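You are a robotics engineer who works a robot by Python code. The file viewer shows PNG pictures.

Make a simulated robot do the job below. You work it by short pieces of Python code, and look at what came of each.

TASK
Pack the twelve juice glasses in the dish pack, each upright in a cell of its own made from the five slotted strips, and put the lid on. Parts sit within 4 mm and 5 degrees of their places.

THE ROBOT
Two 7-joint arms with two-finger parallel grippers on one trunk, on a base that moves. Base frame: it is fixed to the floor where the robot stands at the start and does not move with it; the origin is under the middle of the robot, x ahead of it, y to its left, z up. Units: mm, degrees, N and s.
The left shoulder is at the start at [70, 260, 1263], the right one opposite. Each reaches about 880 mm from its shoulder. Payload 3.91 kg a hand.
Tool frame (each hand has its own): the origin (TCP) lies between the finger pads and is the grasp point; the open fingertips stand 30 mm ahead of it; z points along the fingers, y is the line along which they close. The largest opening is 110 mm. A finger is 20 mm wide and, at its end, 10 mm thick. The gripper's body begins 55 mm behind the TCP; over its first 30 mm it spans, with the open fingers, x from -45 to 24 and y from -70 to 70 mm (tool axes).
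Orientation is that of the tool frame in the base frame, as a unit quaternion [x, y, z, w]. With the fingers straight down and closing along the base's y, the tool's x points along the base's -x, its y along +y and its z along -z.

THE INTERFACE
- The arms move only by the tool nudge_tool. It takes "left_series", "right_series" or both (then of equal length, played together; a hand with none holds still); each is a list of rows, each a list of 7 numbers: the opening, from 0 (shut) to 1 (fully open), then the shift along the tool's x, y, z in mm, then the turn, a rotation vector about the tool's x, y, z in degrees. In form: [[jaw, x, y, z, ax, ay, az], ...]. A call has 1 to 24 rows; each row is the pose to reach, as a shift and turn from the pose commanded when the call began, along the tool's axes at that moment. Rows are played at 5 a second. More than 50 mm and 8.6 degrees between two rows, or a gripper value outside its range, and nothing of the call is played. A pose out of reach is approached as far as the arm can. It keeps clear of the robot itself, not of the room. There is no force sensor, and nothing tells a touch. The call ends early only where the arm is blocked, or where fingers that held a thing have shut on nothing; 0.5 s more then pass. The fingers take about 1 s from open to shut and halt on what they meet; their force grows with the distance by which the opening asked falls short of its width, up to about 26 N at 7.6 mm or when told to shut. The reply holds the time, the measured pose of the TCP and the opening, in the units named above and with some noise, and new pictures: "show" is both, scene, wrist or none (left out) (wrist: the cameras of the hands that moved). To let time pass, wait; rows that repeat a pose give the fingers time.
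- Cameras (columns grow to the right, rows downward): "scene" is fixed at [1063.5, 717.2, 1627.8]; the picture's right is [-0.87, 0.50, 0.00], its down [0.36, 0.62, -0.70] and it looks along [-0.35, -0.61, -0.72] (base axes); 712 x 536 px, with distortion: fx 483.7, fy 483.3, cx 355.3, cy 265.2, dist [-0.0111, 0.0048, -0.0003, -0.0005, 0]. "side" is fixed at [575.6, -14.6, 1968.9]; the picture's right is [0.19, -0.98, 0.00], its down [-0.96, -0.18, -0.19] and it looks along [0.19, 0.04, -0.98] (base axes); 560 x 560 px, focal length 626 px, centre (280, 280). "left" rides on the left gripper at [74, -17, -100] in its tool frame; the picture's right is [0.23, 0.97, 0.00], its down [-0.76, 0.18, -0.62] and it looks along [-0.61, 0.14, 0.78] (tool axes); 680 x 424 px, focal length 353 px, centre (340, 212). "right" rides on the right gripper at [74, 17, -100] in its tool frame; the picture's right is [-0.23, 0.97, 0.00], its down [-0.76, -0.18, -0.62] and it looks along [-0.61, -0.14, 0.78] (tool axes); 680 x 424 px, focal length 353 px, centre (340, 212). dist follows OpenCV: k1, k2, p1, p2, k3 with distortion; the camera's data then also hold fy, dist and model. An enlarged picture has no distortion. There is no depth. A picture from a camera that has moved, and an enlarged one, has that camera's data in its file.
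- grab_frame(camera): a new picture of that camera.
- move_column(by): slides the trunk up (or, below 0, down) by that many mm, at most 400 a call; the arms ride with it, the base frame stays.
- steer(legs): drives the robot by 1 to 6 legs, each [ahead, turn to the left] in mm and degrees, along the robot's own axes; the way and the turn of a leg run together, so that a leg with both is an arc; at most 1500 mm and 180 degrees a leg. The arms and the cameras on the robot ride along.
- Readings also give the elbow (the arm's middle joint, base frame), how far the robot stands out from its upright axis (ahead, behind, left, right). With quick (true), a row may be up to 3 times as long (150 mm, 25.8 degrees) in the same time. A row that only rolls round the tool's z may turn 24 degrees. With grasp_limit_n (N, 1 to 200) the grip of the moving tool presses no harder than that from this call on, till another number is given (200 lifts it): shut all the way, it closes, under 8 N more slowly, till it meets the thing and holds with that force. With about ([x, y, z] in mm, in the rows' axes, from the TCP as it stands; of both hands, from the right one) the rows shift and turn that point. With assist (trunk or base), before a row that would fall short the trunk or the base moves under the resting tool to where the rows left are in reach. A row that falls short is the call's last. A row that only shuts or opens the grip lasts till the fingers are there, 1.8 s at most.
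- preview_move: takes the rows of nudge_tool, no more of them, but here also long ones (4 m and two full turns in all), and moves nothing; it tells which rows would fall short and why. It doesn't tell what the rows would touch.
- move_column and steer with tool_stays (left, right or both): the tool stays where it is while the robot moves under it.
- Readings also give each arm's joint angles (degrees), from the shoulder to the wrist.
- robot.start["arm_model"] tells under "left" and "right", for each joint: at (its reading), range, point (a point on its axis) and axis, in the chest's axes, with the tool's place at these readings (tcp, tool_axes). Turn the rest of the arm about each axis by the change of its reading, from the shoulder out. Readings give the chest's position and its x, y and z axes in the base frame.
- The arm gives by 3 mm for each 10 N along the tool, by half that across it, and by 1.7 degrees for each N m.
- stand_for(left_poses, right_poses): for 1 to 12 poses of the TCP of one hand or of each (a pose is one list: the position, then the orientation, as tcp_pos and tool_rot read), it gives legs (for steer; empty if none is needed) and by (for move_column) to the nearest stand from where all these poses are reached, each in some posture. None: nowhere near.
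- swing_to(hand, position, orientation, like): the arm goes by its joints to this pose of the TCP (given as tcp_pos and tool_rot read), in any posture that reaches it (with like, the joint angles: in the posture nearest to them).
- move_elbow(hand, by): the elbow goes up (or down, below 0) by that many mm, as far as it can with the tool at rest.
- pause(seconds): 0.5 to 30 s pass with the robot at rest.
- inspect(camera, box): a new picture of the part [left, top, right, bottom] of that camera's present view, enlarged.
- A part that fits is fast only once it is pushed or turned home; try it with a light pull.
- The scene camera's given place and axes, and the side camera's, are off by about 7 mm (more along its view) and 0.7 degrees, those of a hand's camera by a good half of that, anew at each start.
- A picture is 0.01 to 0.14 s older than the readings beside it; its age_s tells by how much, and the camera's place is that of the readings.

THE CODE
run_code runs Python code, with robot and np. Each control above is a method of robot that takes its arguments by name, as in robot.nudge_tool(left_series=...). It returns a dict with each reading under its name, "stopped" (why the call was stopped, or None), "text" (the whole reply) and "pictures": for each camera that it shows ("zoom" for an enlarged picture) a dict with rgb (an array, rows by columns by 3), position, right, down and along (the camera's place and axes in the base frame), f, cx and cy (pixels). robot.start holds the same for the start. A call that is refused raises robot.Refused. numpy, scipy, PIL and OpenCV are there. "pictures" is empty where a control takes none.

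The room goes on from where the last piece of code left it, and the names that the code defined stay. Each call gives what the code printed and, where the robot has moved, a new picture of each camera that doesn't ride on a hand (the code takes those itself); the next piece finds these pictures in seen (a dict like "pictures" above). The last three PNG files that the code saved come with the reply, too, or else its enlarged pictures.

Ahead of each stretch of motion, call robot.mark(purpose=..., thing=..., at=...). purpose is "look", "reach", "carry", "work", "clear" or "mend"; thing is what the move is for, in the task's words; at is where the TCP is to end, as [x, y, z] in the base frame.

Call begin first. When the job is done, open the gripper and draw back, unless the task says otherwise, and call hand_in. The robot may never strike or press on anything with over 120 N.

Request:
begin()

```text
The code runs in /workdir/runs/start0.
time: 0.0
left_tcp_pos: [581.2, 250.1, 1149.2]
left_tool_rot: [0.0, 1.0, 0.0, 0.0]
left_gripper_width: 110.1
left_joint angles: [118.1, 25.3, -112.3, 83.5, -83.7, 26.1, 144.7]
left_elbow: [388.3, 395.1, 1418.9]
right_tcp_pos: [367.4, -124.4, 1183.8]
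right_tool_rot: [0.0, 1.0, 0.001, 0.0]
right_gripper_width: 110.1
right_joint angles: [119.4, 21.2, -83.1, 131.5, -83.6, 31.9, -156.2]
right_elbow: [382.8, -370.8, 1447.8]
trunk travel left (down, up): [-773.0, 167.0]
robot x, y, heading: [0.6, 1.9, 0.0]
stands out: [635.0, 284.0, 477.0, 437.0]
chest position: [0.2, 1.0, 1263.1]
chest axes: [[1.0, 0.0, -0.0002], [0.0, 1.0, 0.0], [0.0002, 0.0, 1.0]]
at 0 s; pictures: scene, side
```

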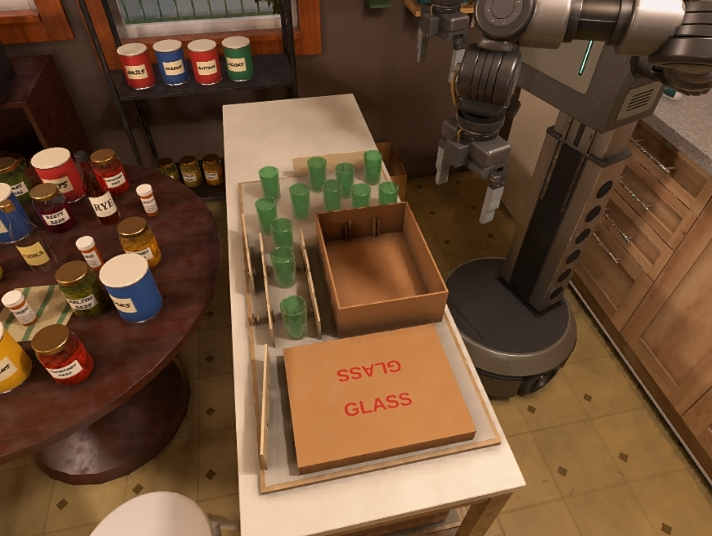

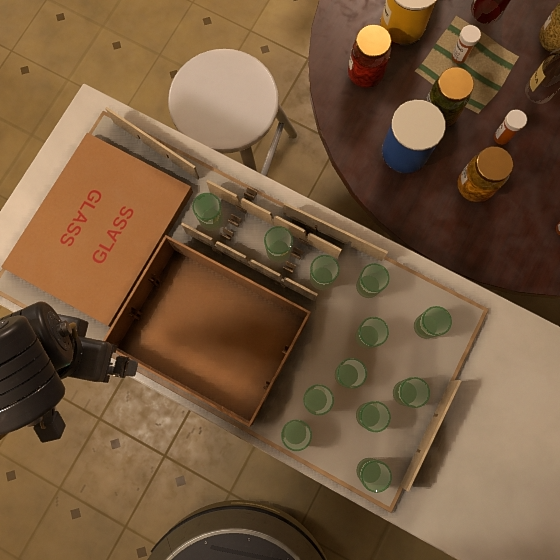

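```python
import json
from PIL import Image
s=robot.start
print({k:v for k,v in s.items() if k not in('pictures','text')})
for k,p in s['pictures'].items(): print(k,{a:b for a,b in p.items() if a!='rgb'})
def save(p,name):
    Image.fromarray(np.asarray(p['rgb']).astype('uint8')).save(name)
def zoom(cam,box,name=None):
    r=robot.inspect(camera=cam,box=box)
    p=r['pictures']['zoom']
    if name: save(p,name)
    return p
z1=zoom('side',[90,90,410,410],'z1.png')
print({a:b for a,b in z1.items() if a!='rgb'},z1['rgb'].shape)
z2=zoom('scene',[220,130,460,370],'z2.png')
z3=zoom('scene',[230,290,510,510],'z3.png')
```

```text
{'stopped': None, 'time': 0.0, 'left_tcp_pos': [581.2, 250.1, 1149.2], 'left_tool_rot': [0.0, 1.0, 0.0, 0.0], 'left_gripper_width': 110.1, 'left_joint angles': [118.1, 25.3, -112.3, 83.5, -83.7, 26.1, 144.7], 'left_elbow': [388.3, 395.1, 1418.9], 'right_tcp_pos': [367.4, -124.4, 1183.8], 'right_tool_rot': [0.0, 1.0, 0.001, 0.0], 'right_gripper_width': 110.1, 'right_joint angles': [119.4, 21.2, -83.1, 131.5, -83.6, 31.9, -156.2], 'right_elbow': [382.8, -370.8, 1447.8], 'trunk travel left (down, up)': [-773.0, 167.0], 'robot x, y, heading': [0.6, 1.9, 0.0], 'stands out': [635.0, 284.0, 477.0, 437.0], 'chest position': [0.2, 1.0, 1263.1], 'chest axes': [[1.0, 0.0, -0.0002], [0.0, 1.0, 0.0], [0.0002, 0.0, 1.0]], 'arm_model': {'left': {'at': [118.1, 25.33, -112.29, 83.52, -83.65, 26.08, 144.67], 'range': [[-66.0, 170.0], [-23.0, 147.0], [-147.0, 147.0], [2.0, 144.0], [-84.0, 84.0], [-115.0, 115.0], [-172.0, 172.0]], 'point': [[69.8, 187.7, 0.1], [69.8, 260.1, 0.1], [160.3, 308.7, 48.4], [387.8, 396.0, 156.7], [553.1, 230.5, 147.3], [581.0, 250.2, 77.7], [581.0, 250.2, 22.7]], 'axis': [[0.0, -1.0, 0.0], [-0.4712, 0.0, 0.882], [-0.7972, -0.4278, -0.4259], [0.2928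, 0.3429, -0.8926], [-0.7326, -0.5195, -0.4399], [-0.5783, 0.8158, -0.0002], [-0.0003, 0.0001, 1.0]], 'slides': [False, False, False, False, False, False, False], 'tcp': [581.0, 250.2, -112.3], 'tool_axes': [[-1.0, 0.0, -0.0003], [0.0, 1.0, -0.0001], [0.0003, -0.0001, -1.0]]}, 'right': {'at': [119.43, 21.23, -83.06, 131.52, -83.65, 31.92, -156.16], 'range': [[-66.0, 170.0], [-23.0, 147.0], [-147.0, 147.0], [2.0, 144.0], [-84.0, 84.0], [-115.0, 115.0], [-172.0, 172.0]], 'point': [[69.8, -187.8, 0.1], [69.8, -260.2, 0.1], [161.9, -301.3, 52.1], [384.8, -368.5, 182.2], [328.0, -141.4, 177.1], [365.6, -124.7, 111.4], [365.6, -124.6, 56.4]], 'axis': [[0.0, -1.0, 0.0], [0.4915, 0.0, -0.8709], [0.8118, -0.3621, 0.4582], [-0.526, -0.1127, 0.843], [0.7759, 0.3423, 0.5299], [-0.4043, 0.9146, 0.0012], [0.0008, 0.0017, -1.0]], 'slides': [False, False, False, False, False, False, False], 'tcp': [365.7, -124.4, -78.6], 'tool_axes': [[-1.0, -0.0002, -0.0008], [-0.0002, 1.0, 0.0017], [0.0008, 0.0017, -1.0]]}}}
scene {'position': array([1063.5,  717.2, 1627.8]), 'right': array([-0.8683,  0.4961,  0.    ]), 'down': array([ 0.3558,  0.6226, -0.697 ]), 'along': array([-0.3458, -0.6052, -0.7171]), 'f': 483.7, 'cx': 355.3, 'cy': 265.2, 'fy': 483.3, 'dist': array([-0.0111,  0.0048, -0.0003, -0.0005,  0.    ]), 'model': 'radial', 'age_s': 0.093}
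right {'position': array([ 292.3, -108. , 1283.9]), 'right': array([0.2288, 0.9735, 0.0024]), 'down': array([ 0.76  , -0.1802,  0.6245]), 'along': array([ 0.6083, -0.141 , -0.781 ]), 'f': 353.1, 'cx': 340.0, 'cy': 212.0, 'age_s': 0.029}
left {'position': array([ 507.4,  233.7, 1250.3]), 'right': array([-0.2289,  0.9734, -0.    ]), 'down': array([0.7608, 0.1789, 0.6238]), 'along': array([ 0.6073,  0.1427, -0.7815]), 'f': 353.1, 'cx': 340.0, 'cy': 212.0, 'age_s': 0.023}
side {'position': array([ 575.6,  -14.6, 1968.9]), 'right': array([ 0.1858, -0.9826,  0.    ]), 'down': array([-0.9647, -0.1824, -0.1897]), 'along': array([ 0.1864,  0.0353, -0.9818]), 'f': 625.5, 'cx': 280.0, 'cy': 280.0, 'age_s': 0.061}
{'position': array([ 575.6,  -14.6, 1968.9]), 'right': array([ 0.1858, -0.9826,  0.    ]), 'down': array([-0.9647, -0.1824, -0.1897]), 'along': array([ 0.1864,  0.0353, -0.9818]), 'f': 1094.7, 'cx': 332.5, 'cy': 332.5, 'age_s': 0.061} (560, 560, 3)
at 0 s; pictures: z1.png, z2.png, z3.png
```

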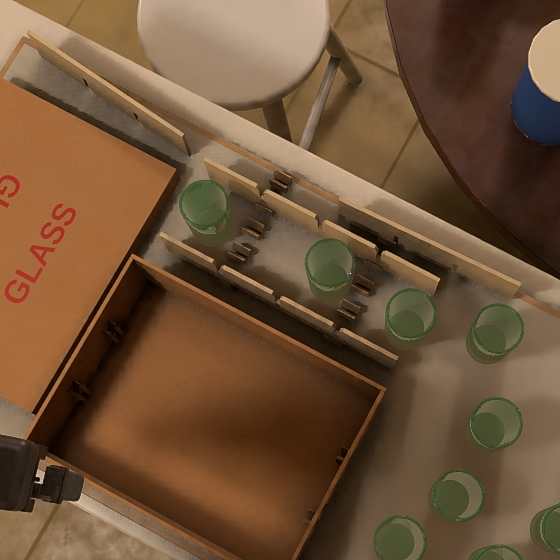

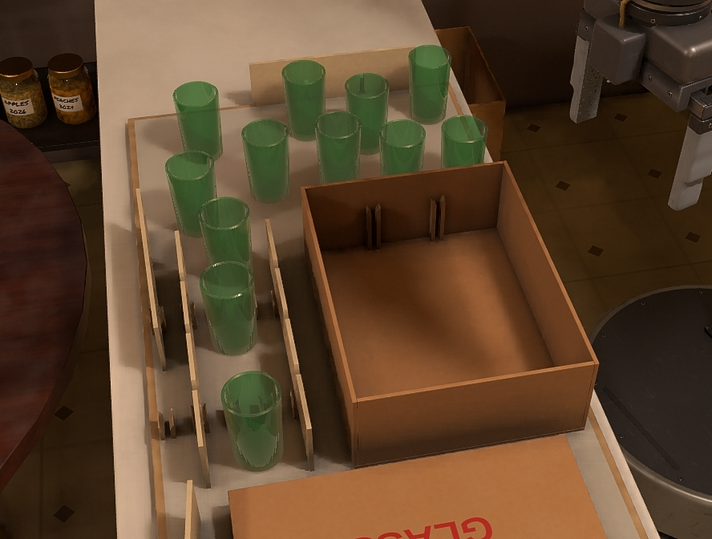

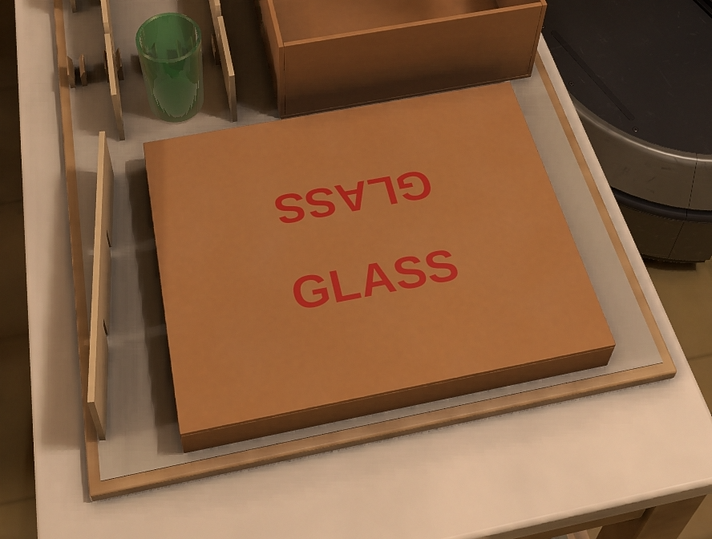

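```python
for c in ('left','right'):
    r=robot.grab_frame(camera=c); save(r['pictures'][c],c+'.png')
z1=zoom('side',[170,170,330,330],'z1.png')
```

```text
at 0 s; pictures: left.png, right.png, z1.png
```

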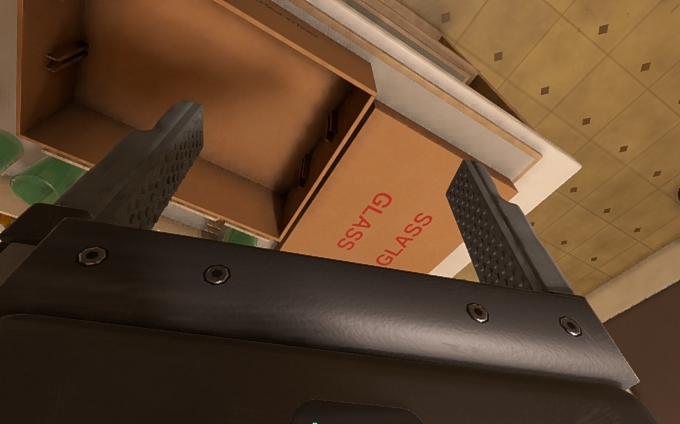

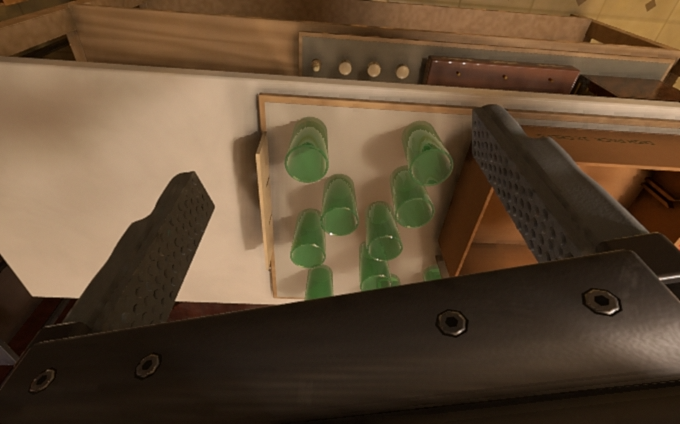

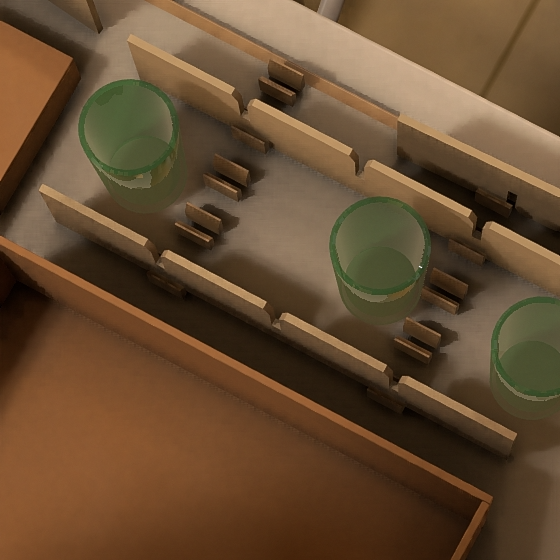

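```python
z1=zoom('side',[90,90,210,210],'z1.png')
z2=zoom('side',[370,370,500,500],'z2.png')
z3=zoom('side',[270,180,400,310],'z3.png')
```

```text
at 0 s; pictures: z1.png, z2.png, z3.png
```

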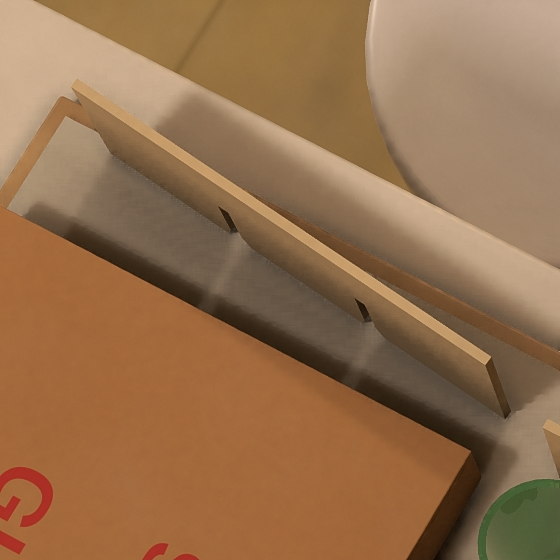

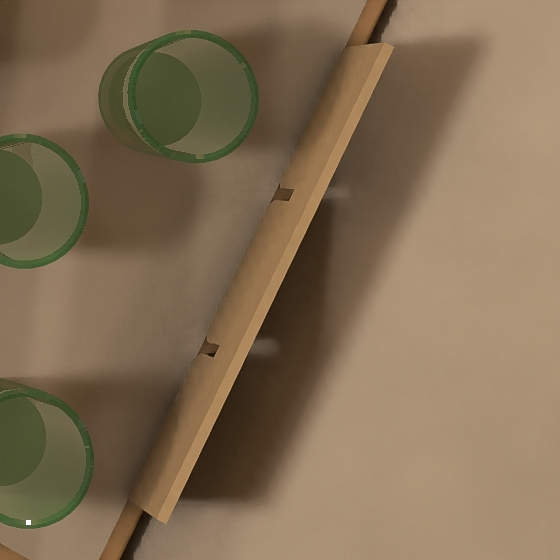

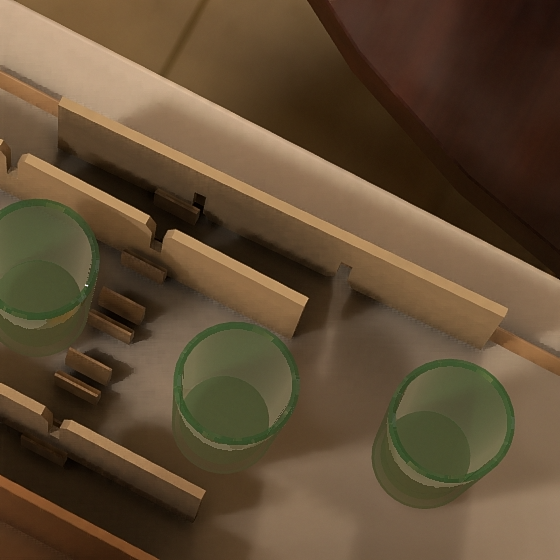

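```python
z1=zoom('scene',[225,205,345,355],'z1.png')
z2=zoom('scene',[310,185,430,275],'z2.png')
z3=zoom('scene',[280,130,410,220],'z3.png')
```

```text
at 0 s; pictures: z1.png, z2.png, z3.png
```

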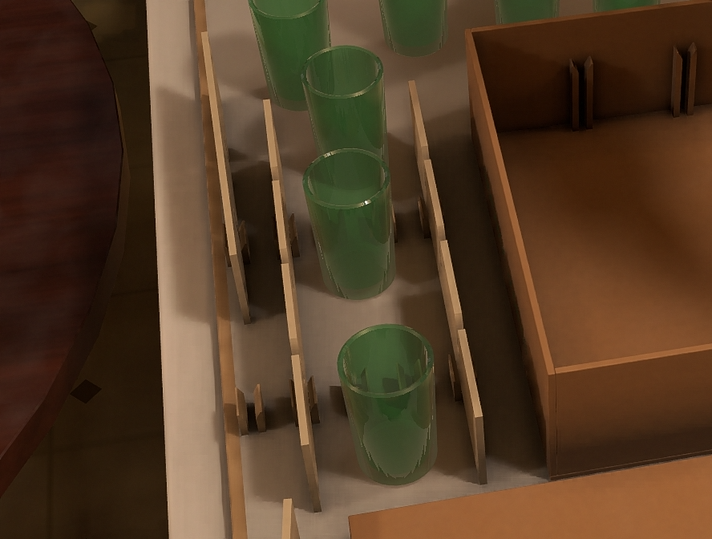

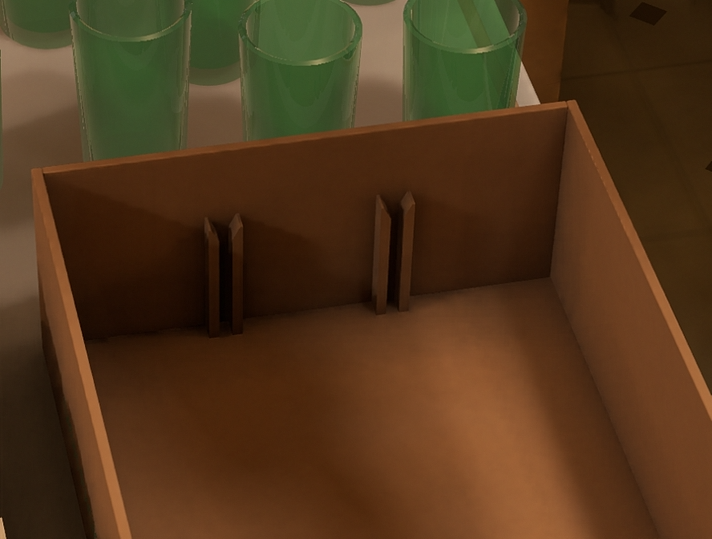

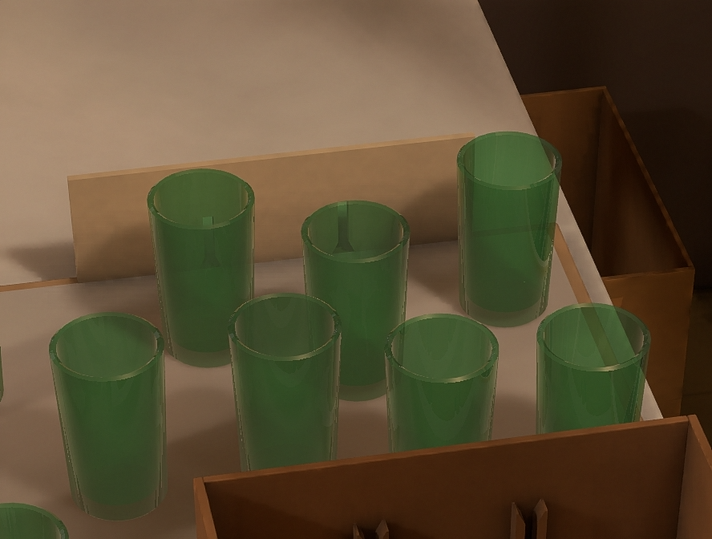

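```python
import cv2, time, pickle
from scipy.spatial.transform import Rotation as Rot
from scipy.optimize import least_squares
def camR(p):
    R=np.array([p['right'],p['down'],p['along']],float).T
    u,_,vt=np.linalg.svd(R); return u@vt
def ray(p,u,v):
    d=camR(p)@np.array([(u-p['cx'])/p['f'],(v-p['cy'])/p.get('fy',p['f']),1.]); return np.array(p['position'],float),d/np.linalg.norm(d)
def proj(p,X):
    X=np.atleast_2d(X); c=(X-np.array(p['position']))@camR(p)
    return np.c_[p['cx']+p['f']*c[:,0]/c[:,2],p['cy']+p.get('fy',p['f'])*c[:,1]/c[:,2]]
def onz(p,u,v,z):
    o,d=ray(p,u,v); return o+d*(z-o[2])/d[2]
def tri(obs):
    A=np.zeros((3,3));b=np.zeros(3);rs=[ray(*o) for o in obs]
    for o,d in rs:
        M=np.eye(3)-np.outer(d,d);A+=M;b+=M@o
    X=np.linalg.solve(A,b)
    return X,[round(float(np.linalg.norm(np.cross(X-o,d))),1) for o,d in rs]
SZ={'side':(560,560),'scene':(712,536),'left':(680,424),'right':(680,424)}
def mosaic(cam,box,k):
    W,H=SZ[cam]; base=robot.grab_frame(camera=cam); b=base['pictures'][cam]
    out=dict(position=b['position'],right=b['right'],down=b['down'],along=b['along'],f=b['f']*k,cx=(b['cx']-box[0])*k,cy=(b['cy']-box[1])*k,cam=cam)
    ow,oh=int((box[2]-box[0])*k),int((box[3]-box[1])*k)
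    img=np.zeros((oh,ow,3),np.uint8)
    tw,th=int(W/k),int(H/k)
    nx=max(1,int(np.ceil((box[2]-box[0]-4)/(tw-4))));ny=max(1,int(np.ceil((box[3]-box[1]-4)/(th-4))))
    xs=np.linspace(box[0],max(box[0],box[2]-tw),nx).round();ys=np.linspace(box[1],max(box[1],box[3]-th),ny).round()
    tiles=[]
    for y in ys:
        for x in xs:
            x=min(x,W-tw);y=min(y,H-th)
            p=zoom(cam,[int(x),int(y),int(x+tw),int(y+th)])
            sc=out['f']/p['f']
            # pixel-centre convention: coordinate u = index+0.5
            M=np.array([[sc,0,(0.5-p['cx'])*sc+out['cx']-0.5],[0,sc,(0.5-p['cy'])*sc+out['cy']-0.5]])
            w=cv2.warpAffine(np.asarray(p['rgb']).astype('uint8'),M,(ow,oh),flags=cv2.INTER_LINEAR,borderMode=cv2.BORDER_REPLICATE)
            m=cv2.warpAffine(np.ones(p['rgb'].shape[:2],np.uint8),M,(ow,oh),flags=cv2.INTER_NEAREST)
            img[m>0]=w[m>0]; tiles.append({a:c for a,c in p.items() if a!='rgb'})
    out['rgb']=img; out['tiles']=tiles
    return out
t=time.time()
S0=mosaic('side',[0,70,510,530],5); C0=mosaic('scene',[215,0,535,505],5)
print(time.time()-t, S0['rgb'].shape,C0['rgb'].shape)
print(C0['tiles'][0],C0['tiles'][-1])
save(S0,'S0.png');save(C0,'C0.png')
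sp,cp=s['pictures']['side'],s['pictures']['scene']
for a,b in [((168,237),(338.5,309)),((310,312),(316,213)),((251,427),(406,201.5)),((192,187),(283.5,348.5)),((86,133),(299,468))]:
    print(tri([(sp,*a),(cp,*b)]))
r=robot.grab_frame(camera='left'); print(r['text'])
```

```text
32.59699058532715 (2300, 2550, 3) (2525, 1600, 3)
{'position': array([1063.5,  717.2, 1627.8]), 'right': array([-0.8683,  0.4961,  0.    ]), 'down': array([ 0.3558,  0.6226, -0.697 ]), 'along': array([-0.3458, -0.6052, -0.7171]), 'f': 2417.6, 'cx': 702.9, 'cy': 1330.6, 'age_s': 0.093} {'position': array([1063.5,  717.2, 1627.8]), 'right': array([-0.8683,  0.4961,  0.    ]), 'down': array([ 0.3558,  0.6226, -0.697 ]), 'along': array([-0.3458, -0.6052, -0.7171]), 'f': 2412.1, 'cx': -188.4, 'cy': -663.7, 'age_s': 0.093}
(array([811.33662161, 221.05659123, 941.15651439]), [3.4, 3.4])
(array([728.42242372, -37.76898185, 946.42510386]), [2.6, 2.6])
(array([529.44380918,  21.44909752, 941.31695005]), [3.4, 3.4])
(array([923.22613832, 212.09899354, 885.40424642]), [2.8, 2.8])
(array([989.76826094, 425.13562222, 887.57676128]), [4.4, 4.4])
taken
at 0 s; pictures: none, as the robot has not moved
```

```python
from PIL import ImageDraw
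def crop(p,box,name,k=1,segs=None,pts=None,grid=0):
    im=Image.fromarray(np.asarray(p['rgb']).astype('uint8')).crop(tuple(int(v) for v in box))
    if k!=1: im=im.resize((int(im.width*k),int(im.height*k)),Image.BICUBIC)
    d=ImageDraw.Draw(im)
    o=np.array([int(box[0]),int(box[1])])
    if segs is not None:
        for a,b in segs:
            q=(proj(p,[a,b])-o)*k; d.line([tuple(q[0]),tuple(q[1])],fill=(0,255,255),width=1)
    if pts is not None:
        for X in pts:
            q=(proj(p,X)[0]-o)*k; d.ellipse([q[0]-1.5,q[1]-1.5,q[0]+1.5,q[1]+1.5],fill=(255,0,255))
    if grid:
        for x in range(-(-o[0]//grid)*grid,int(box[2]),grid):
            d.line([((x-o[0])*k,0),((x-o[0])*k,8)],fill='yellow');d.text(((x-o[0])*k+2,8),str(x),fill='yellow')
        for y in range(-(-o[1]//grid)*grid,int(box[3]),grid):
            d.line([(0,(y-o[1])*k),(8,(y-o[1])*k)],fill='yellow');d.text((10,(y-o[1])*k-5),str(y),fill='yellow')
    if name: im.save(name)
    return im
crop(S0,[0,100,1100,1400],'a.png',0.8,grid=100)
crop(S0,[480,750,1600,1850],'b.png',1,grid=100)
crop(C0,[400,950,1250,1750],'c.png',1.25,grid=100)
```

```text
at 0 s; pictures: a.png, b.png, c.png
```

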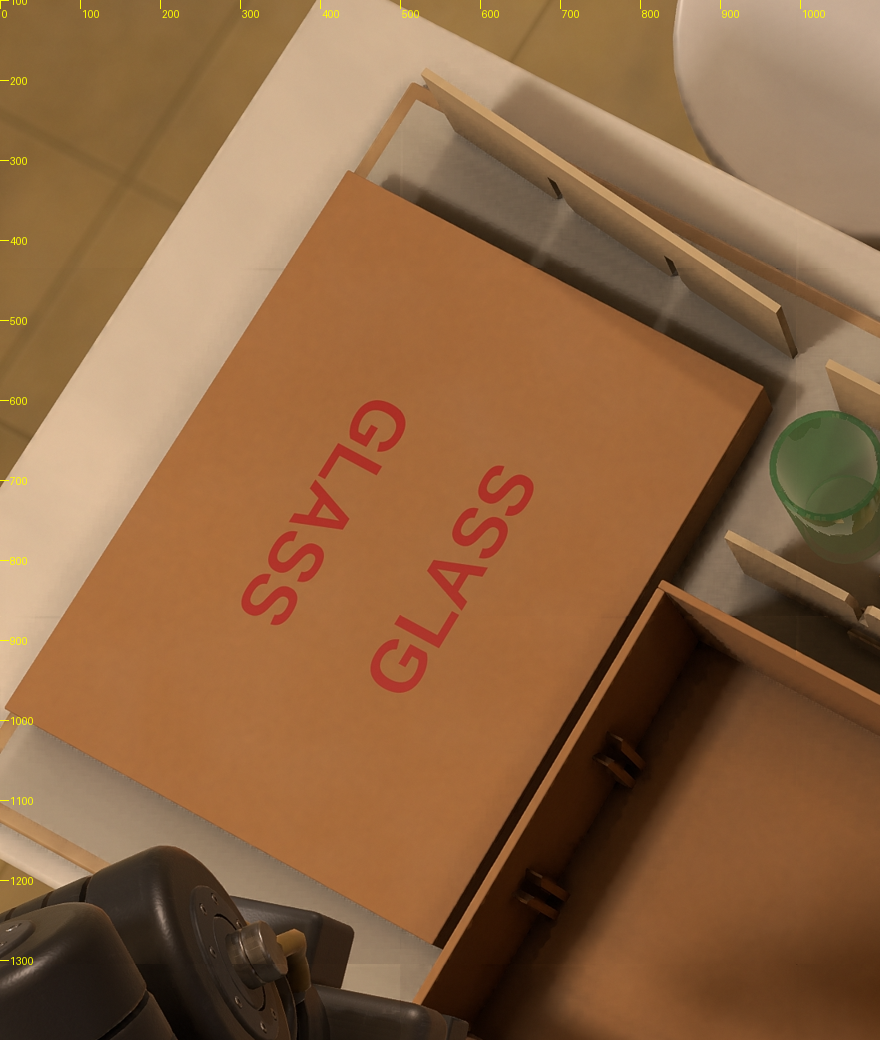

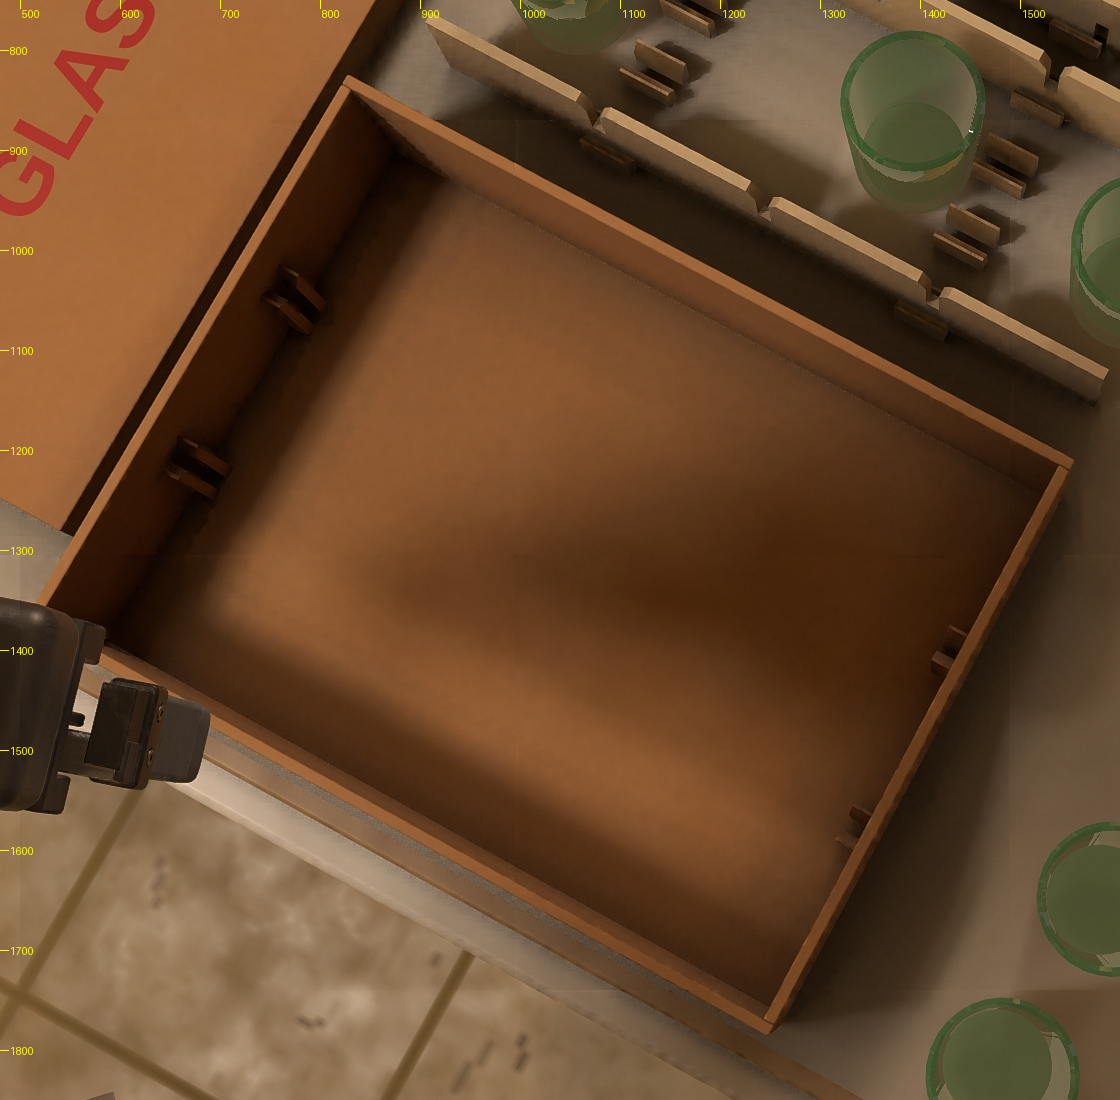

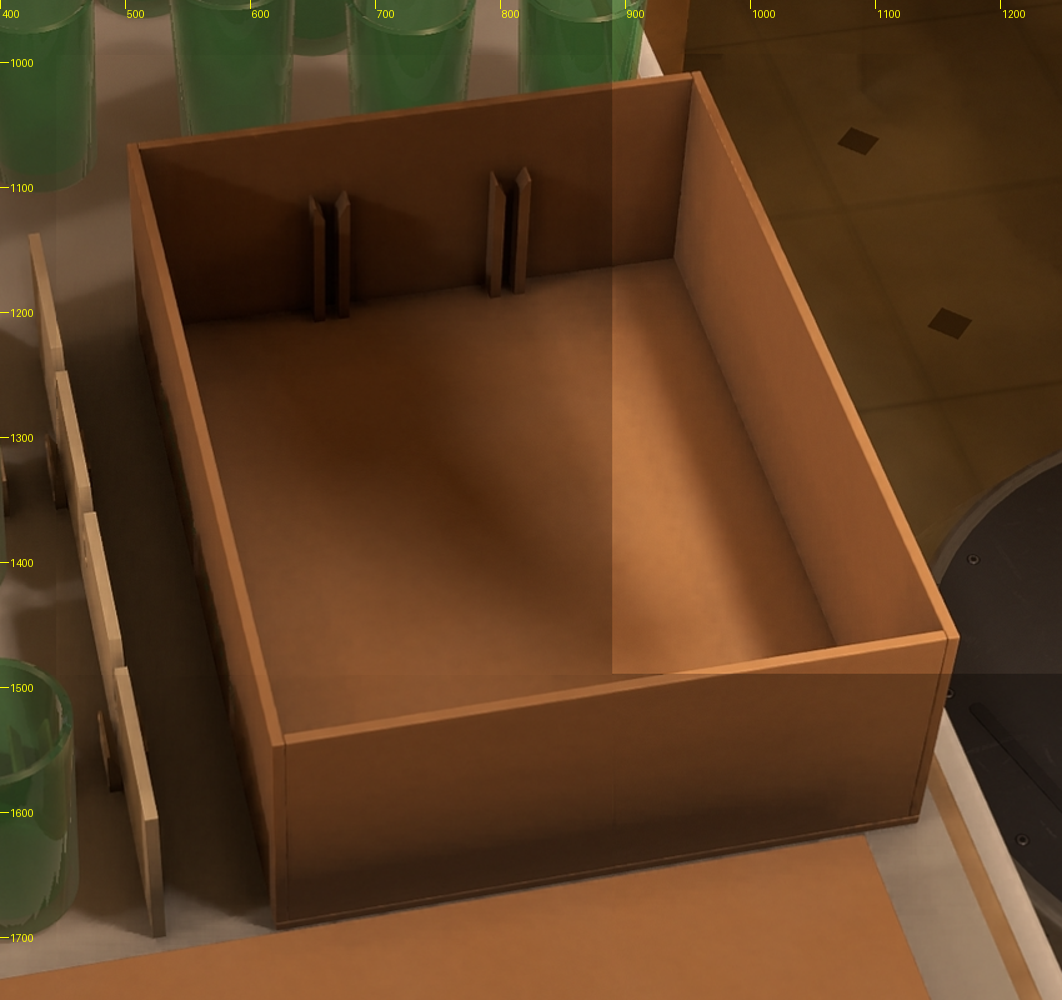

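```python
L0=mosaic('left',[0,0,680,330],4); R0=mosaic('right',[0,0,680,330],4)
crop(L0,[0,0,1400,1100],'a.png',0.8,grid=100)
crop(L0,[1100,100,2500,1200],'b.png',0.8,grid=100)
crop(R0,[950,300,2200,1250],'c.png',0.9,grid=100)
for p in (L0,R0): print({k:v for k,v in p.items() if k not in('rgb','tiles')}); print(np.array([t['position'] for t in p['tiles']]).std(0),np.array([t['position'] for t in p['tiles']]).mean(0))
print({k:v for k,v in r.items() if k!='pictures'})
```

```text
{'position': array([ 507.4,  233.7, 1250.3]), 'right': array([-0.2289,  0.9734, -0.    ]), 'down': array([0.7608, 0.1789, 0.6238]), 'along': array([ 0.6073,  0.1427, -0.7815]), 'f': 1412.4, 'cx': 1360.0, 'cy': 848.0, 'cam': 'left'}
[1.70530257e-13 8.52651283e-14 2.27373675e-13] [ 507.4  233.7 1250.3]
{'position': array([ 292.3, -108. , 1283.9]), 'right': array([0.2288, 0.9735, 0.0024]), 'down': array([ 0.76  , -0.1802,  0.6245]), 'along': array([ 0.6083, -0.141 , -0.781 ]), 'f': 1412.4, 'cx': 1360.0, 'cy': 848.0, 'cam': 'right'}
[5.68434189e-14 0.00000000e+00 2.27373675e-13] [ 292.3 -108.  1283.9]
{'stopped': None, 'text': 'taken', 'taken': ''}
at 0 s; pictures: a.png, b.png, c.png
```

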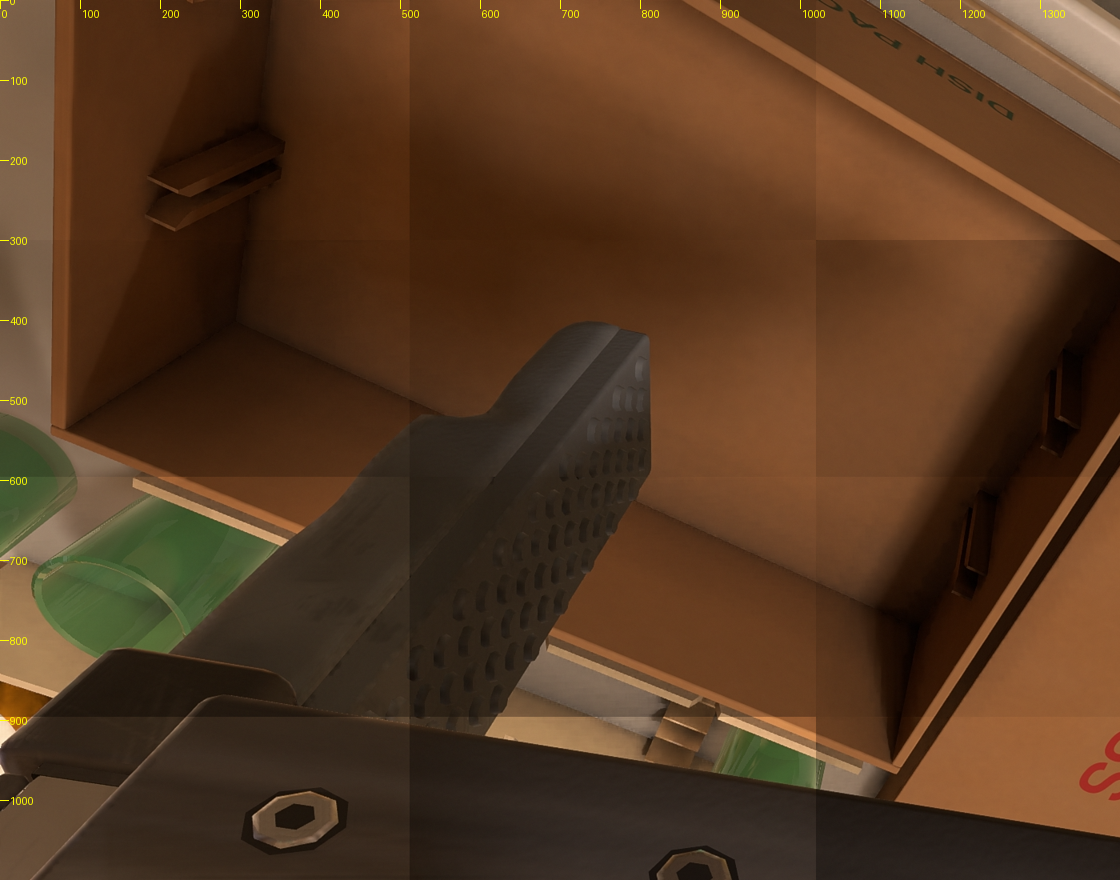

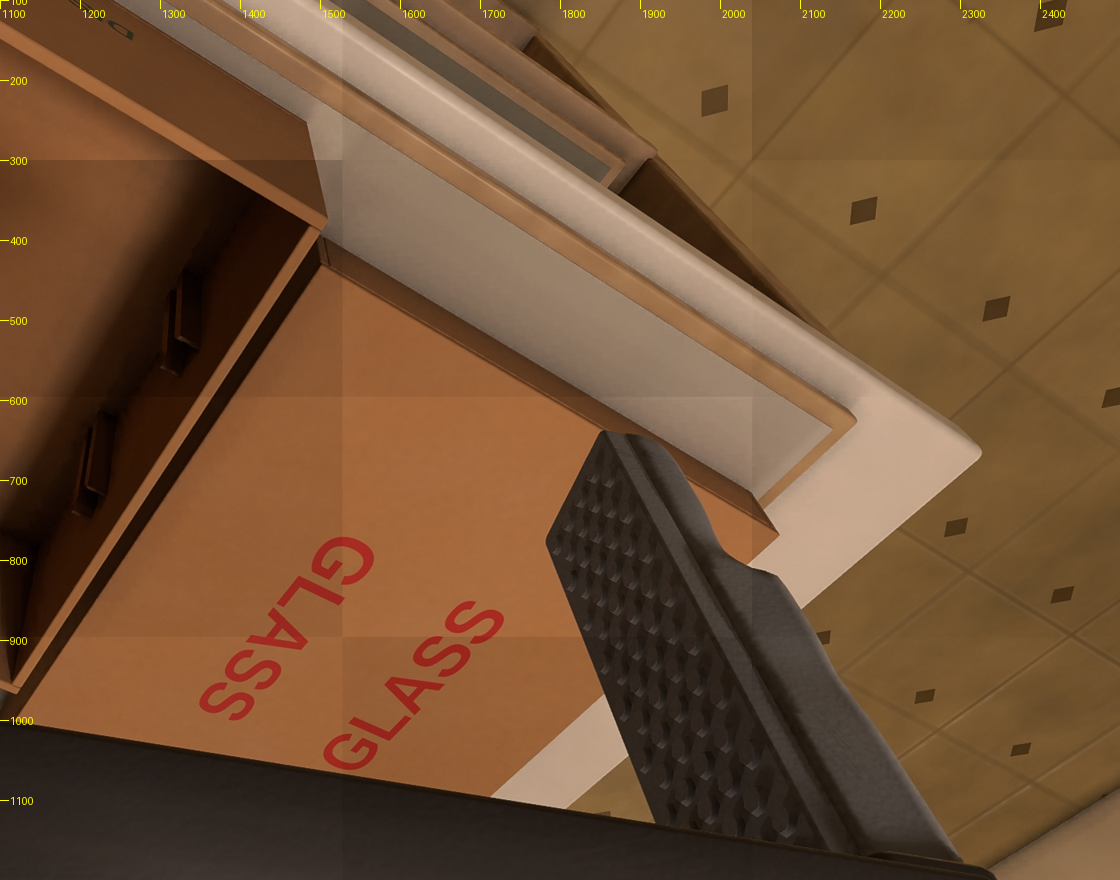

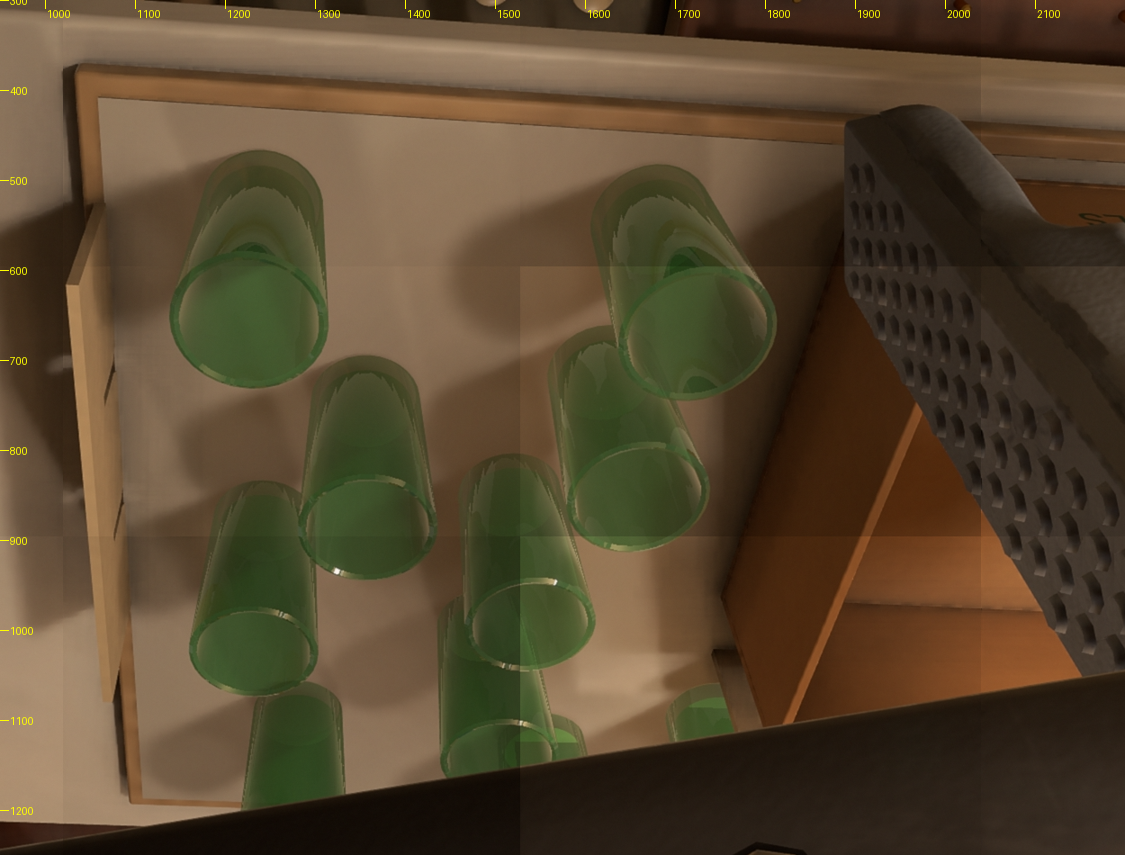

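```python
crop(C0,[150,1550,1550,2500],'a.png',0.8,grid=100)
crop(C0,[50,700,1000,1800],'b.png',1,grid=100)
crop(S0,[1350,650,2550,2300],'c.png',0.7,grid=100)
```

```text
at 0 s; pictures: a.png, b.png, c.png
```

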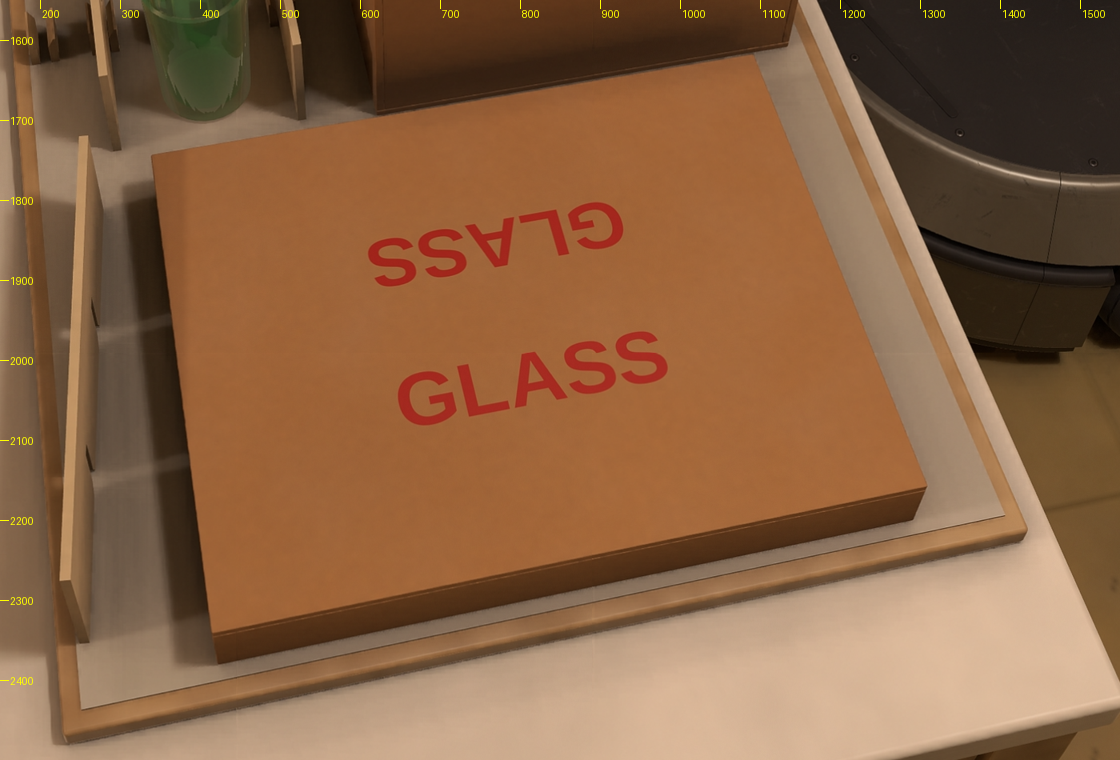

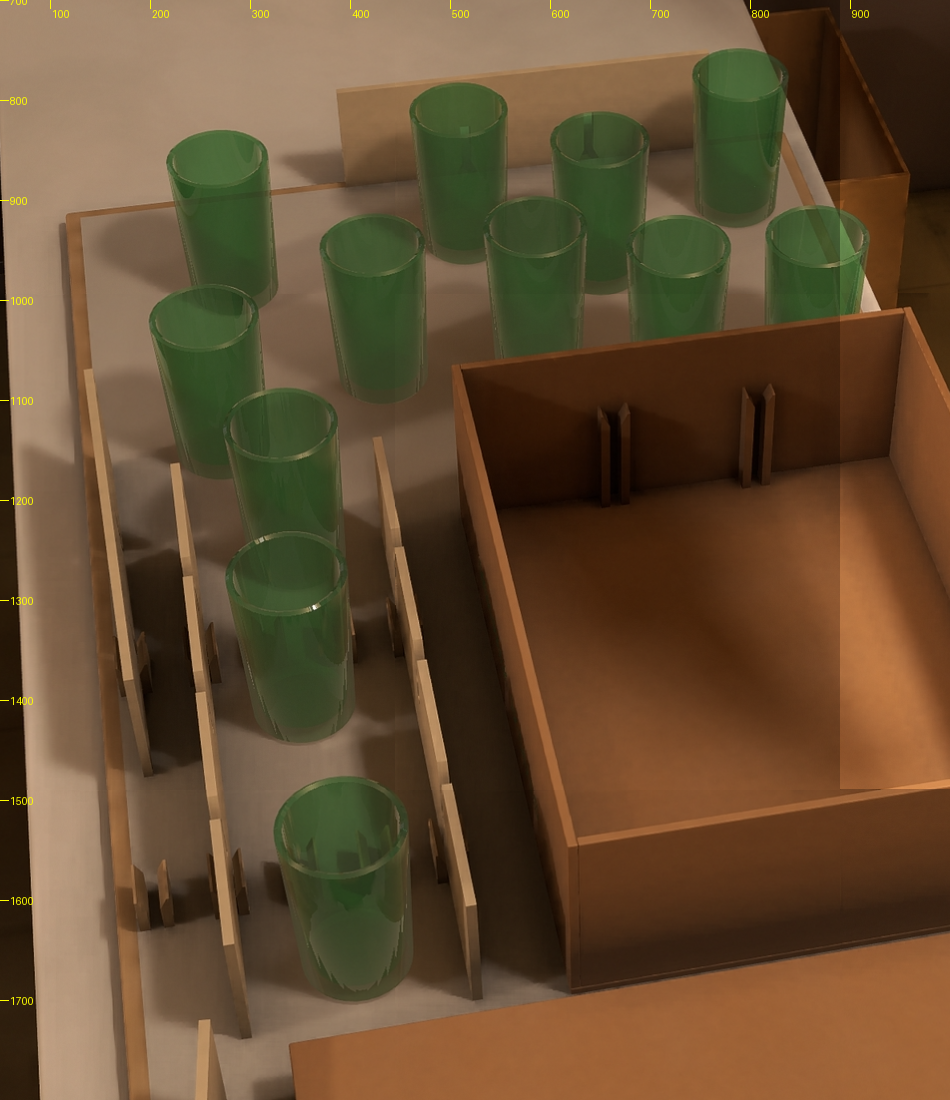

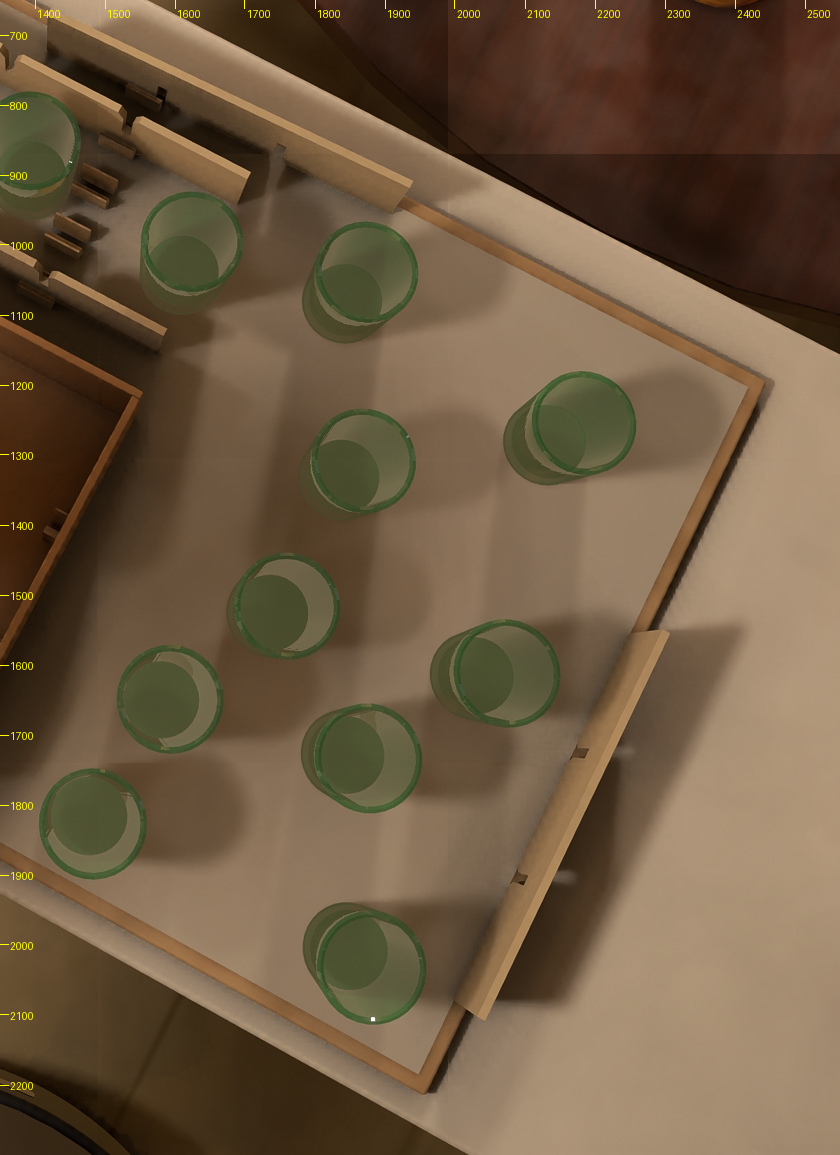

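```python
L0=mosaic('left',[0,0,680,424],4); R0=mosaic('right',[0,0,680,424],4)
def patches(lst,name,r=40,k=4,cols=4,gain=1.0):
    rows=-(-len(lst)//cols); w=2*r*k
    out=Image.new('RGB',(cols*(w+4),rows*(w+4)))
    for i,(p,u,v) in enumerate(lst):
        u0,v0=int(round(u)),int(round(v))
        im=crop(p,[u0-r,v0-r,u0+r,v0+r],None,k)
        a=np.asarray(im).astype(float); a=np.clip(a*min(3,230/np.percentile(a,99.5)),0,255); im=Image.fromarray(a.astype('uint8'))
        d=ImageDraw.Draw(im); c=((u-u0+r)*k,(v-v0+r)*k)
        for dx,dy in((1,0),(-1,0),(0,1),(0,-1)): d.line([(c[0]+dx*5,c[1]+dy*5),(c[0]+dx*14,c[1]+dy*14)],fill=(0,255,255))
        d.text((3,3),f"{i}: {u:.0f},{v:.0f}",fill='yellow')
        out.paste(im,((i%cols)*(w+4),(i//cols)*(w+4)))
    out.save(name)
patches([(L0,812,420),(L0,812,587),(L0,1854,639),(L0,1782,776),(L0,369,1022),(L0,866,1095),(L0,1913,1249),(L0,2282,1303),
 (R0,1889,437),(R0,1889,617),(R0,772,688),(R0,856,828),(R0,2410,1205),(R0,1807,1292),(R0,592,1462),(R0,168,1520)],'a.png',r=45,k=3)
```

```text
at 0 s; pictures: a.png
```

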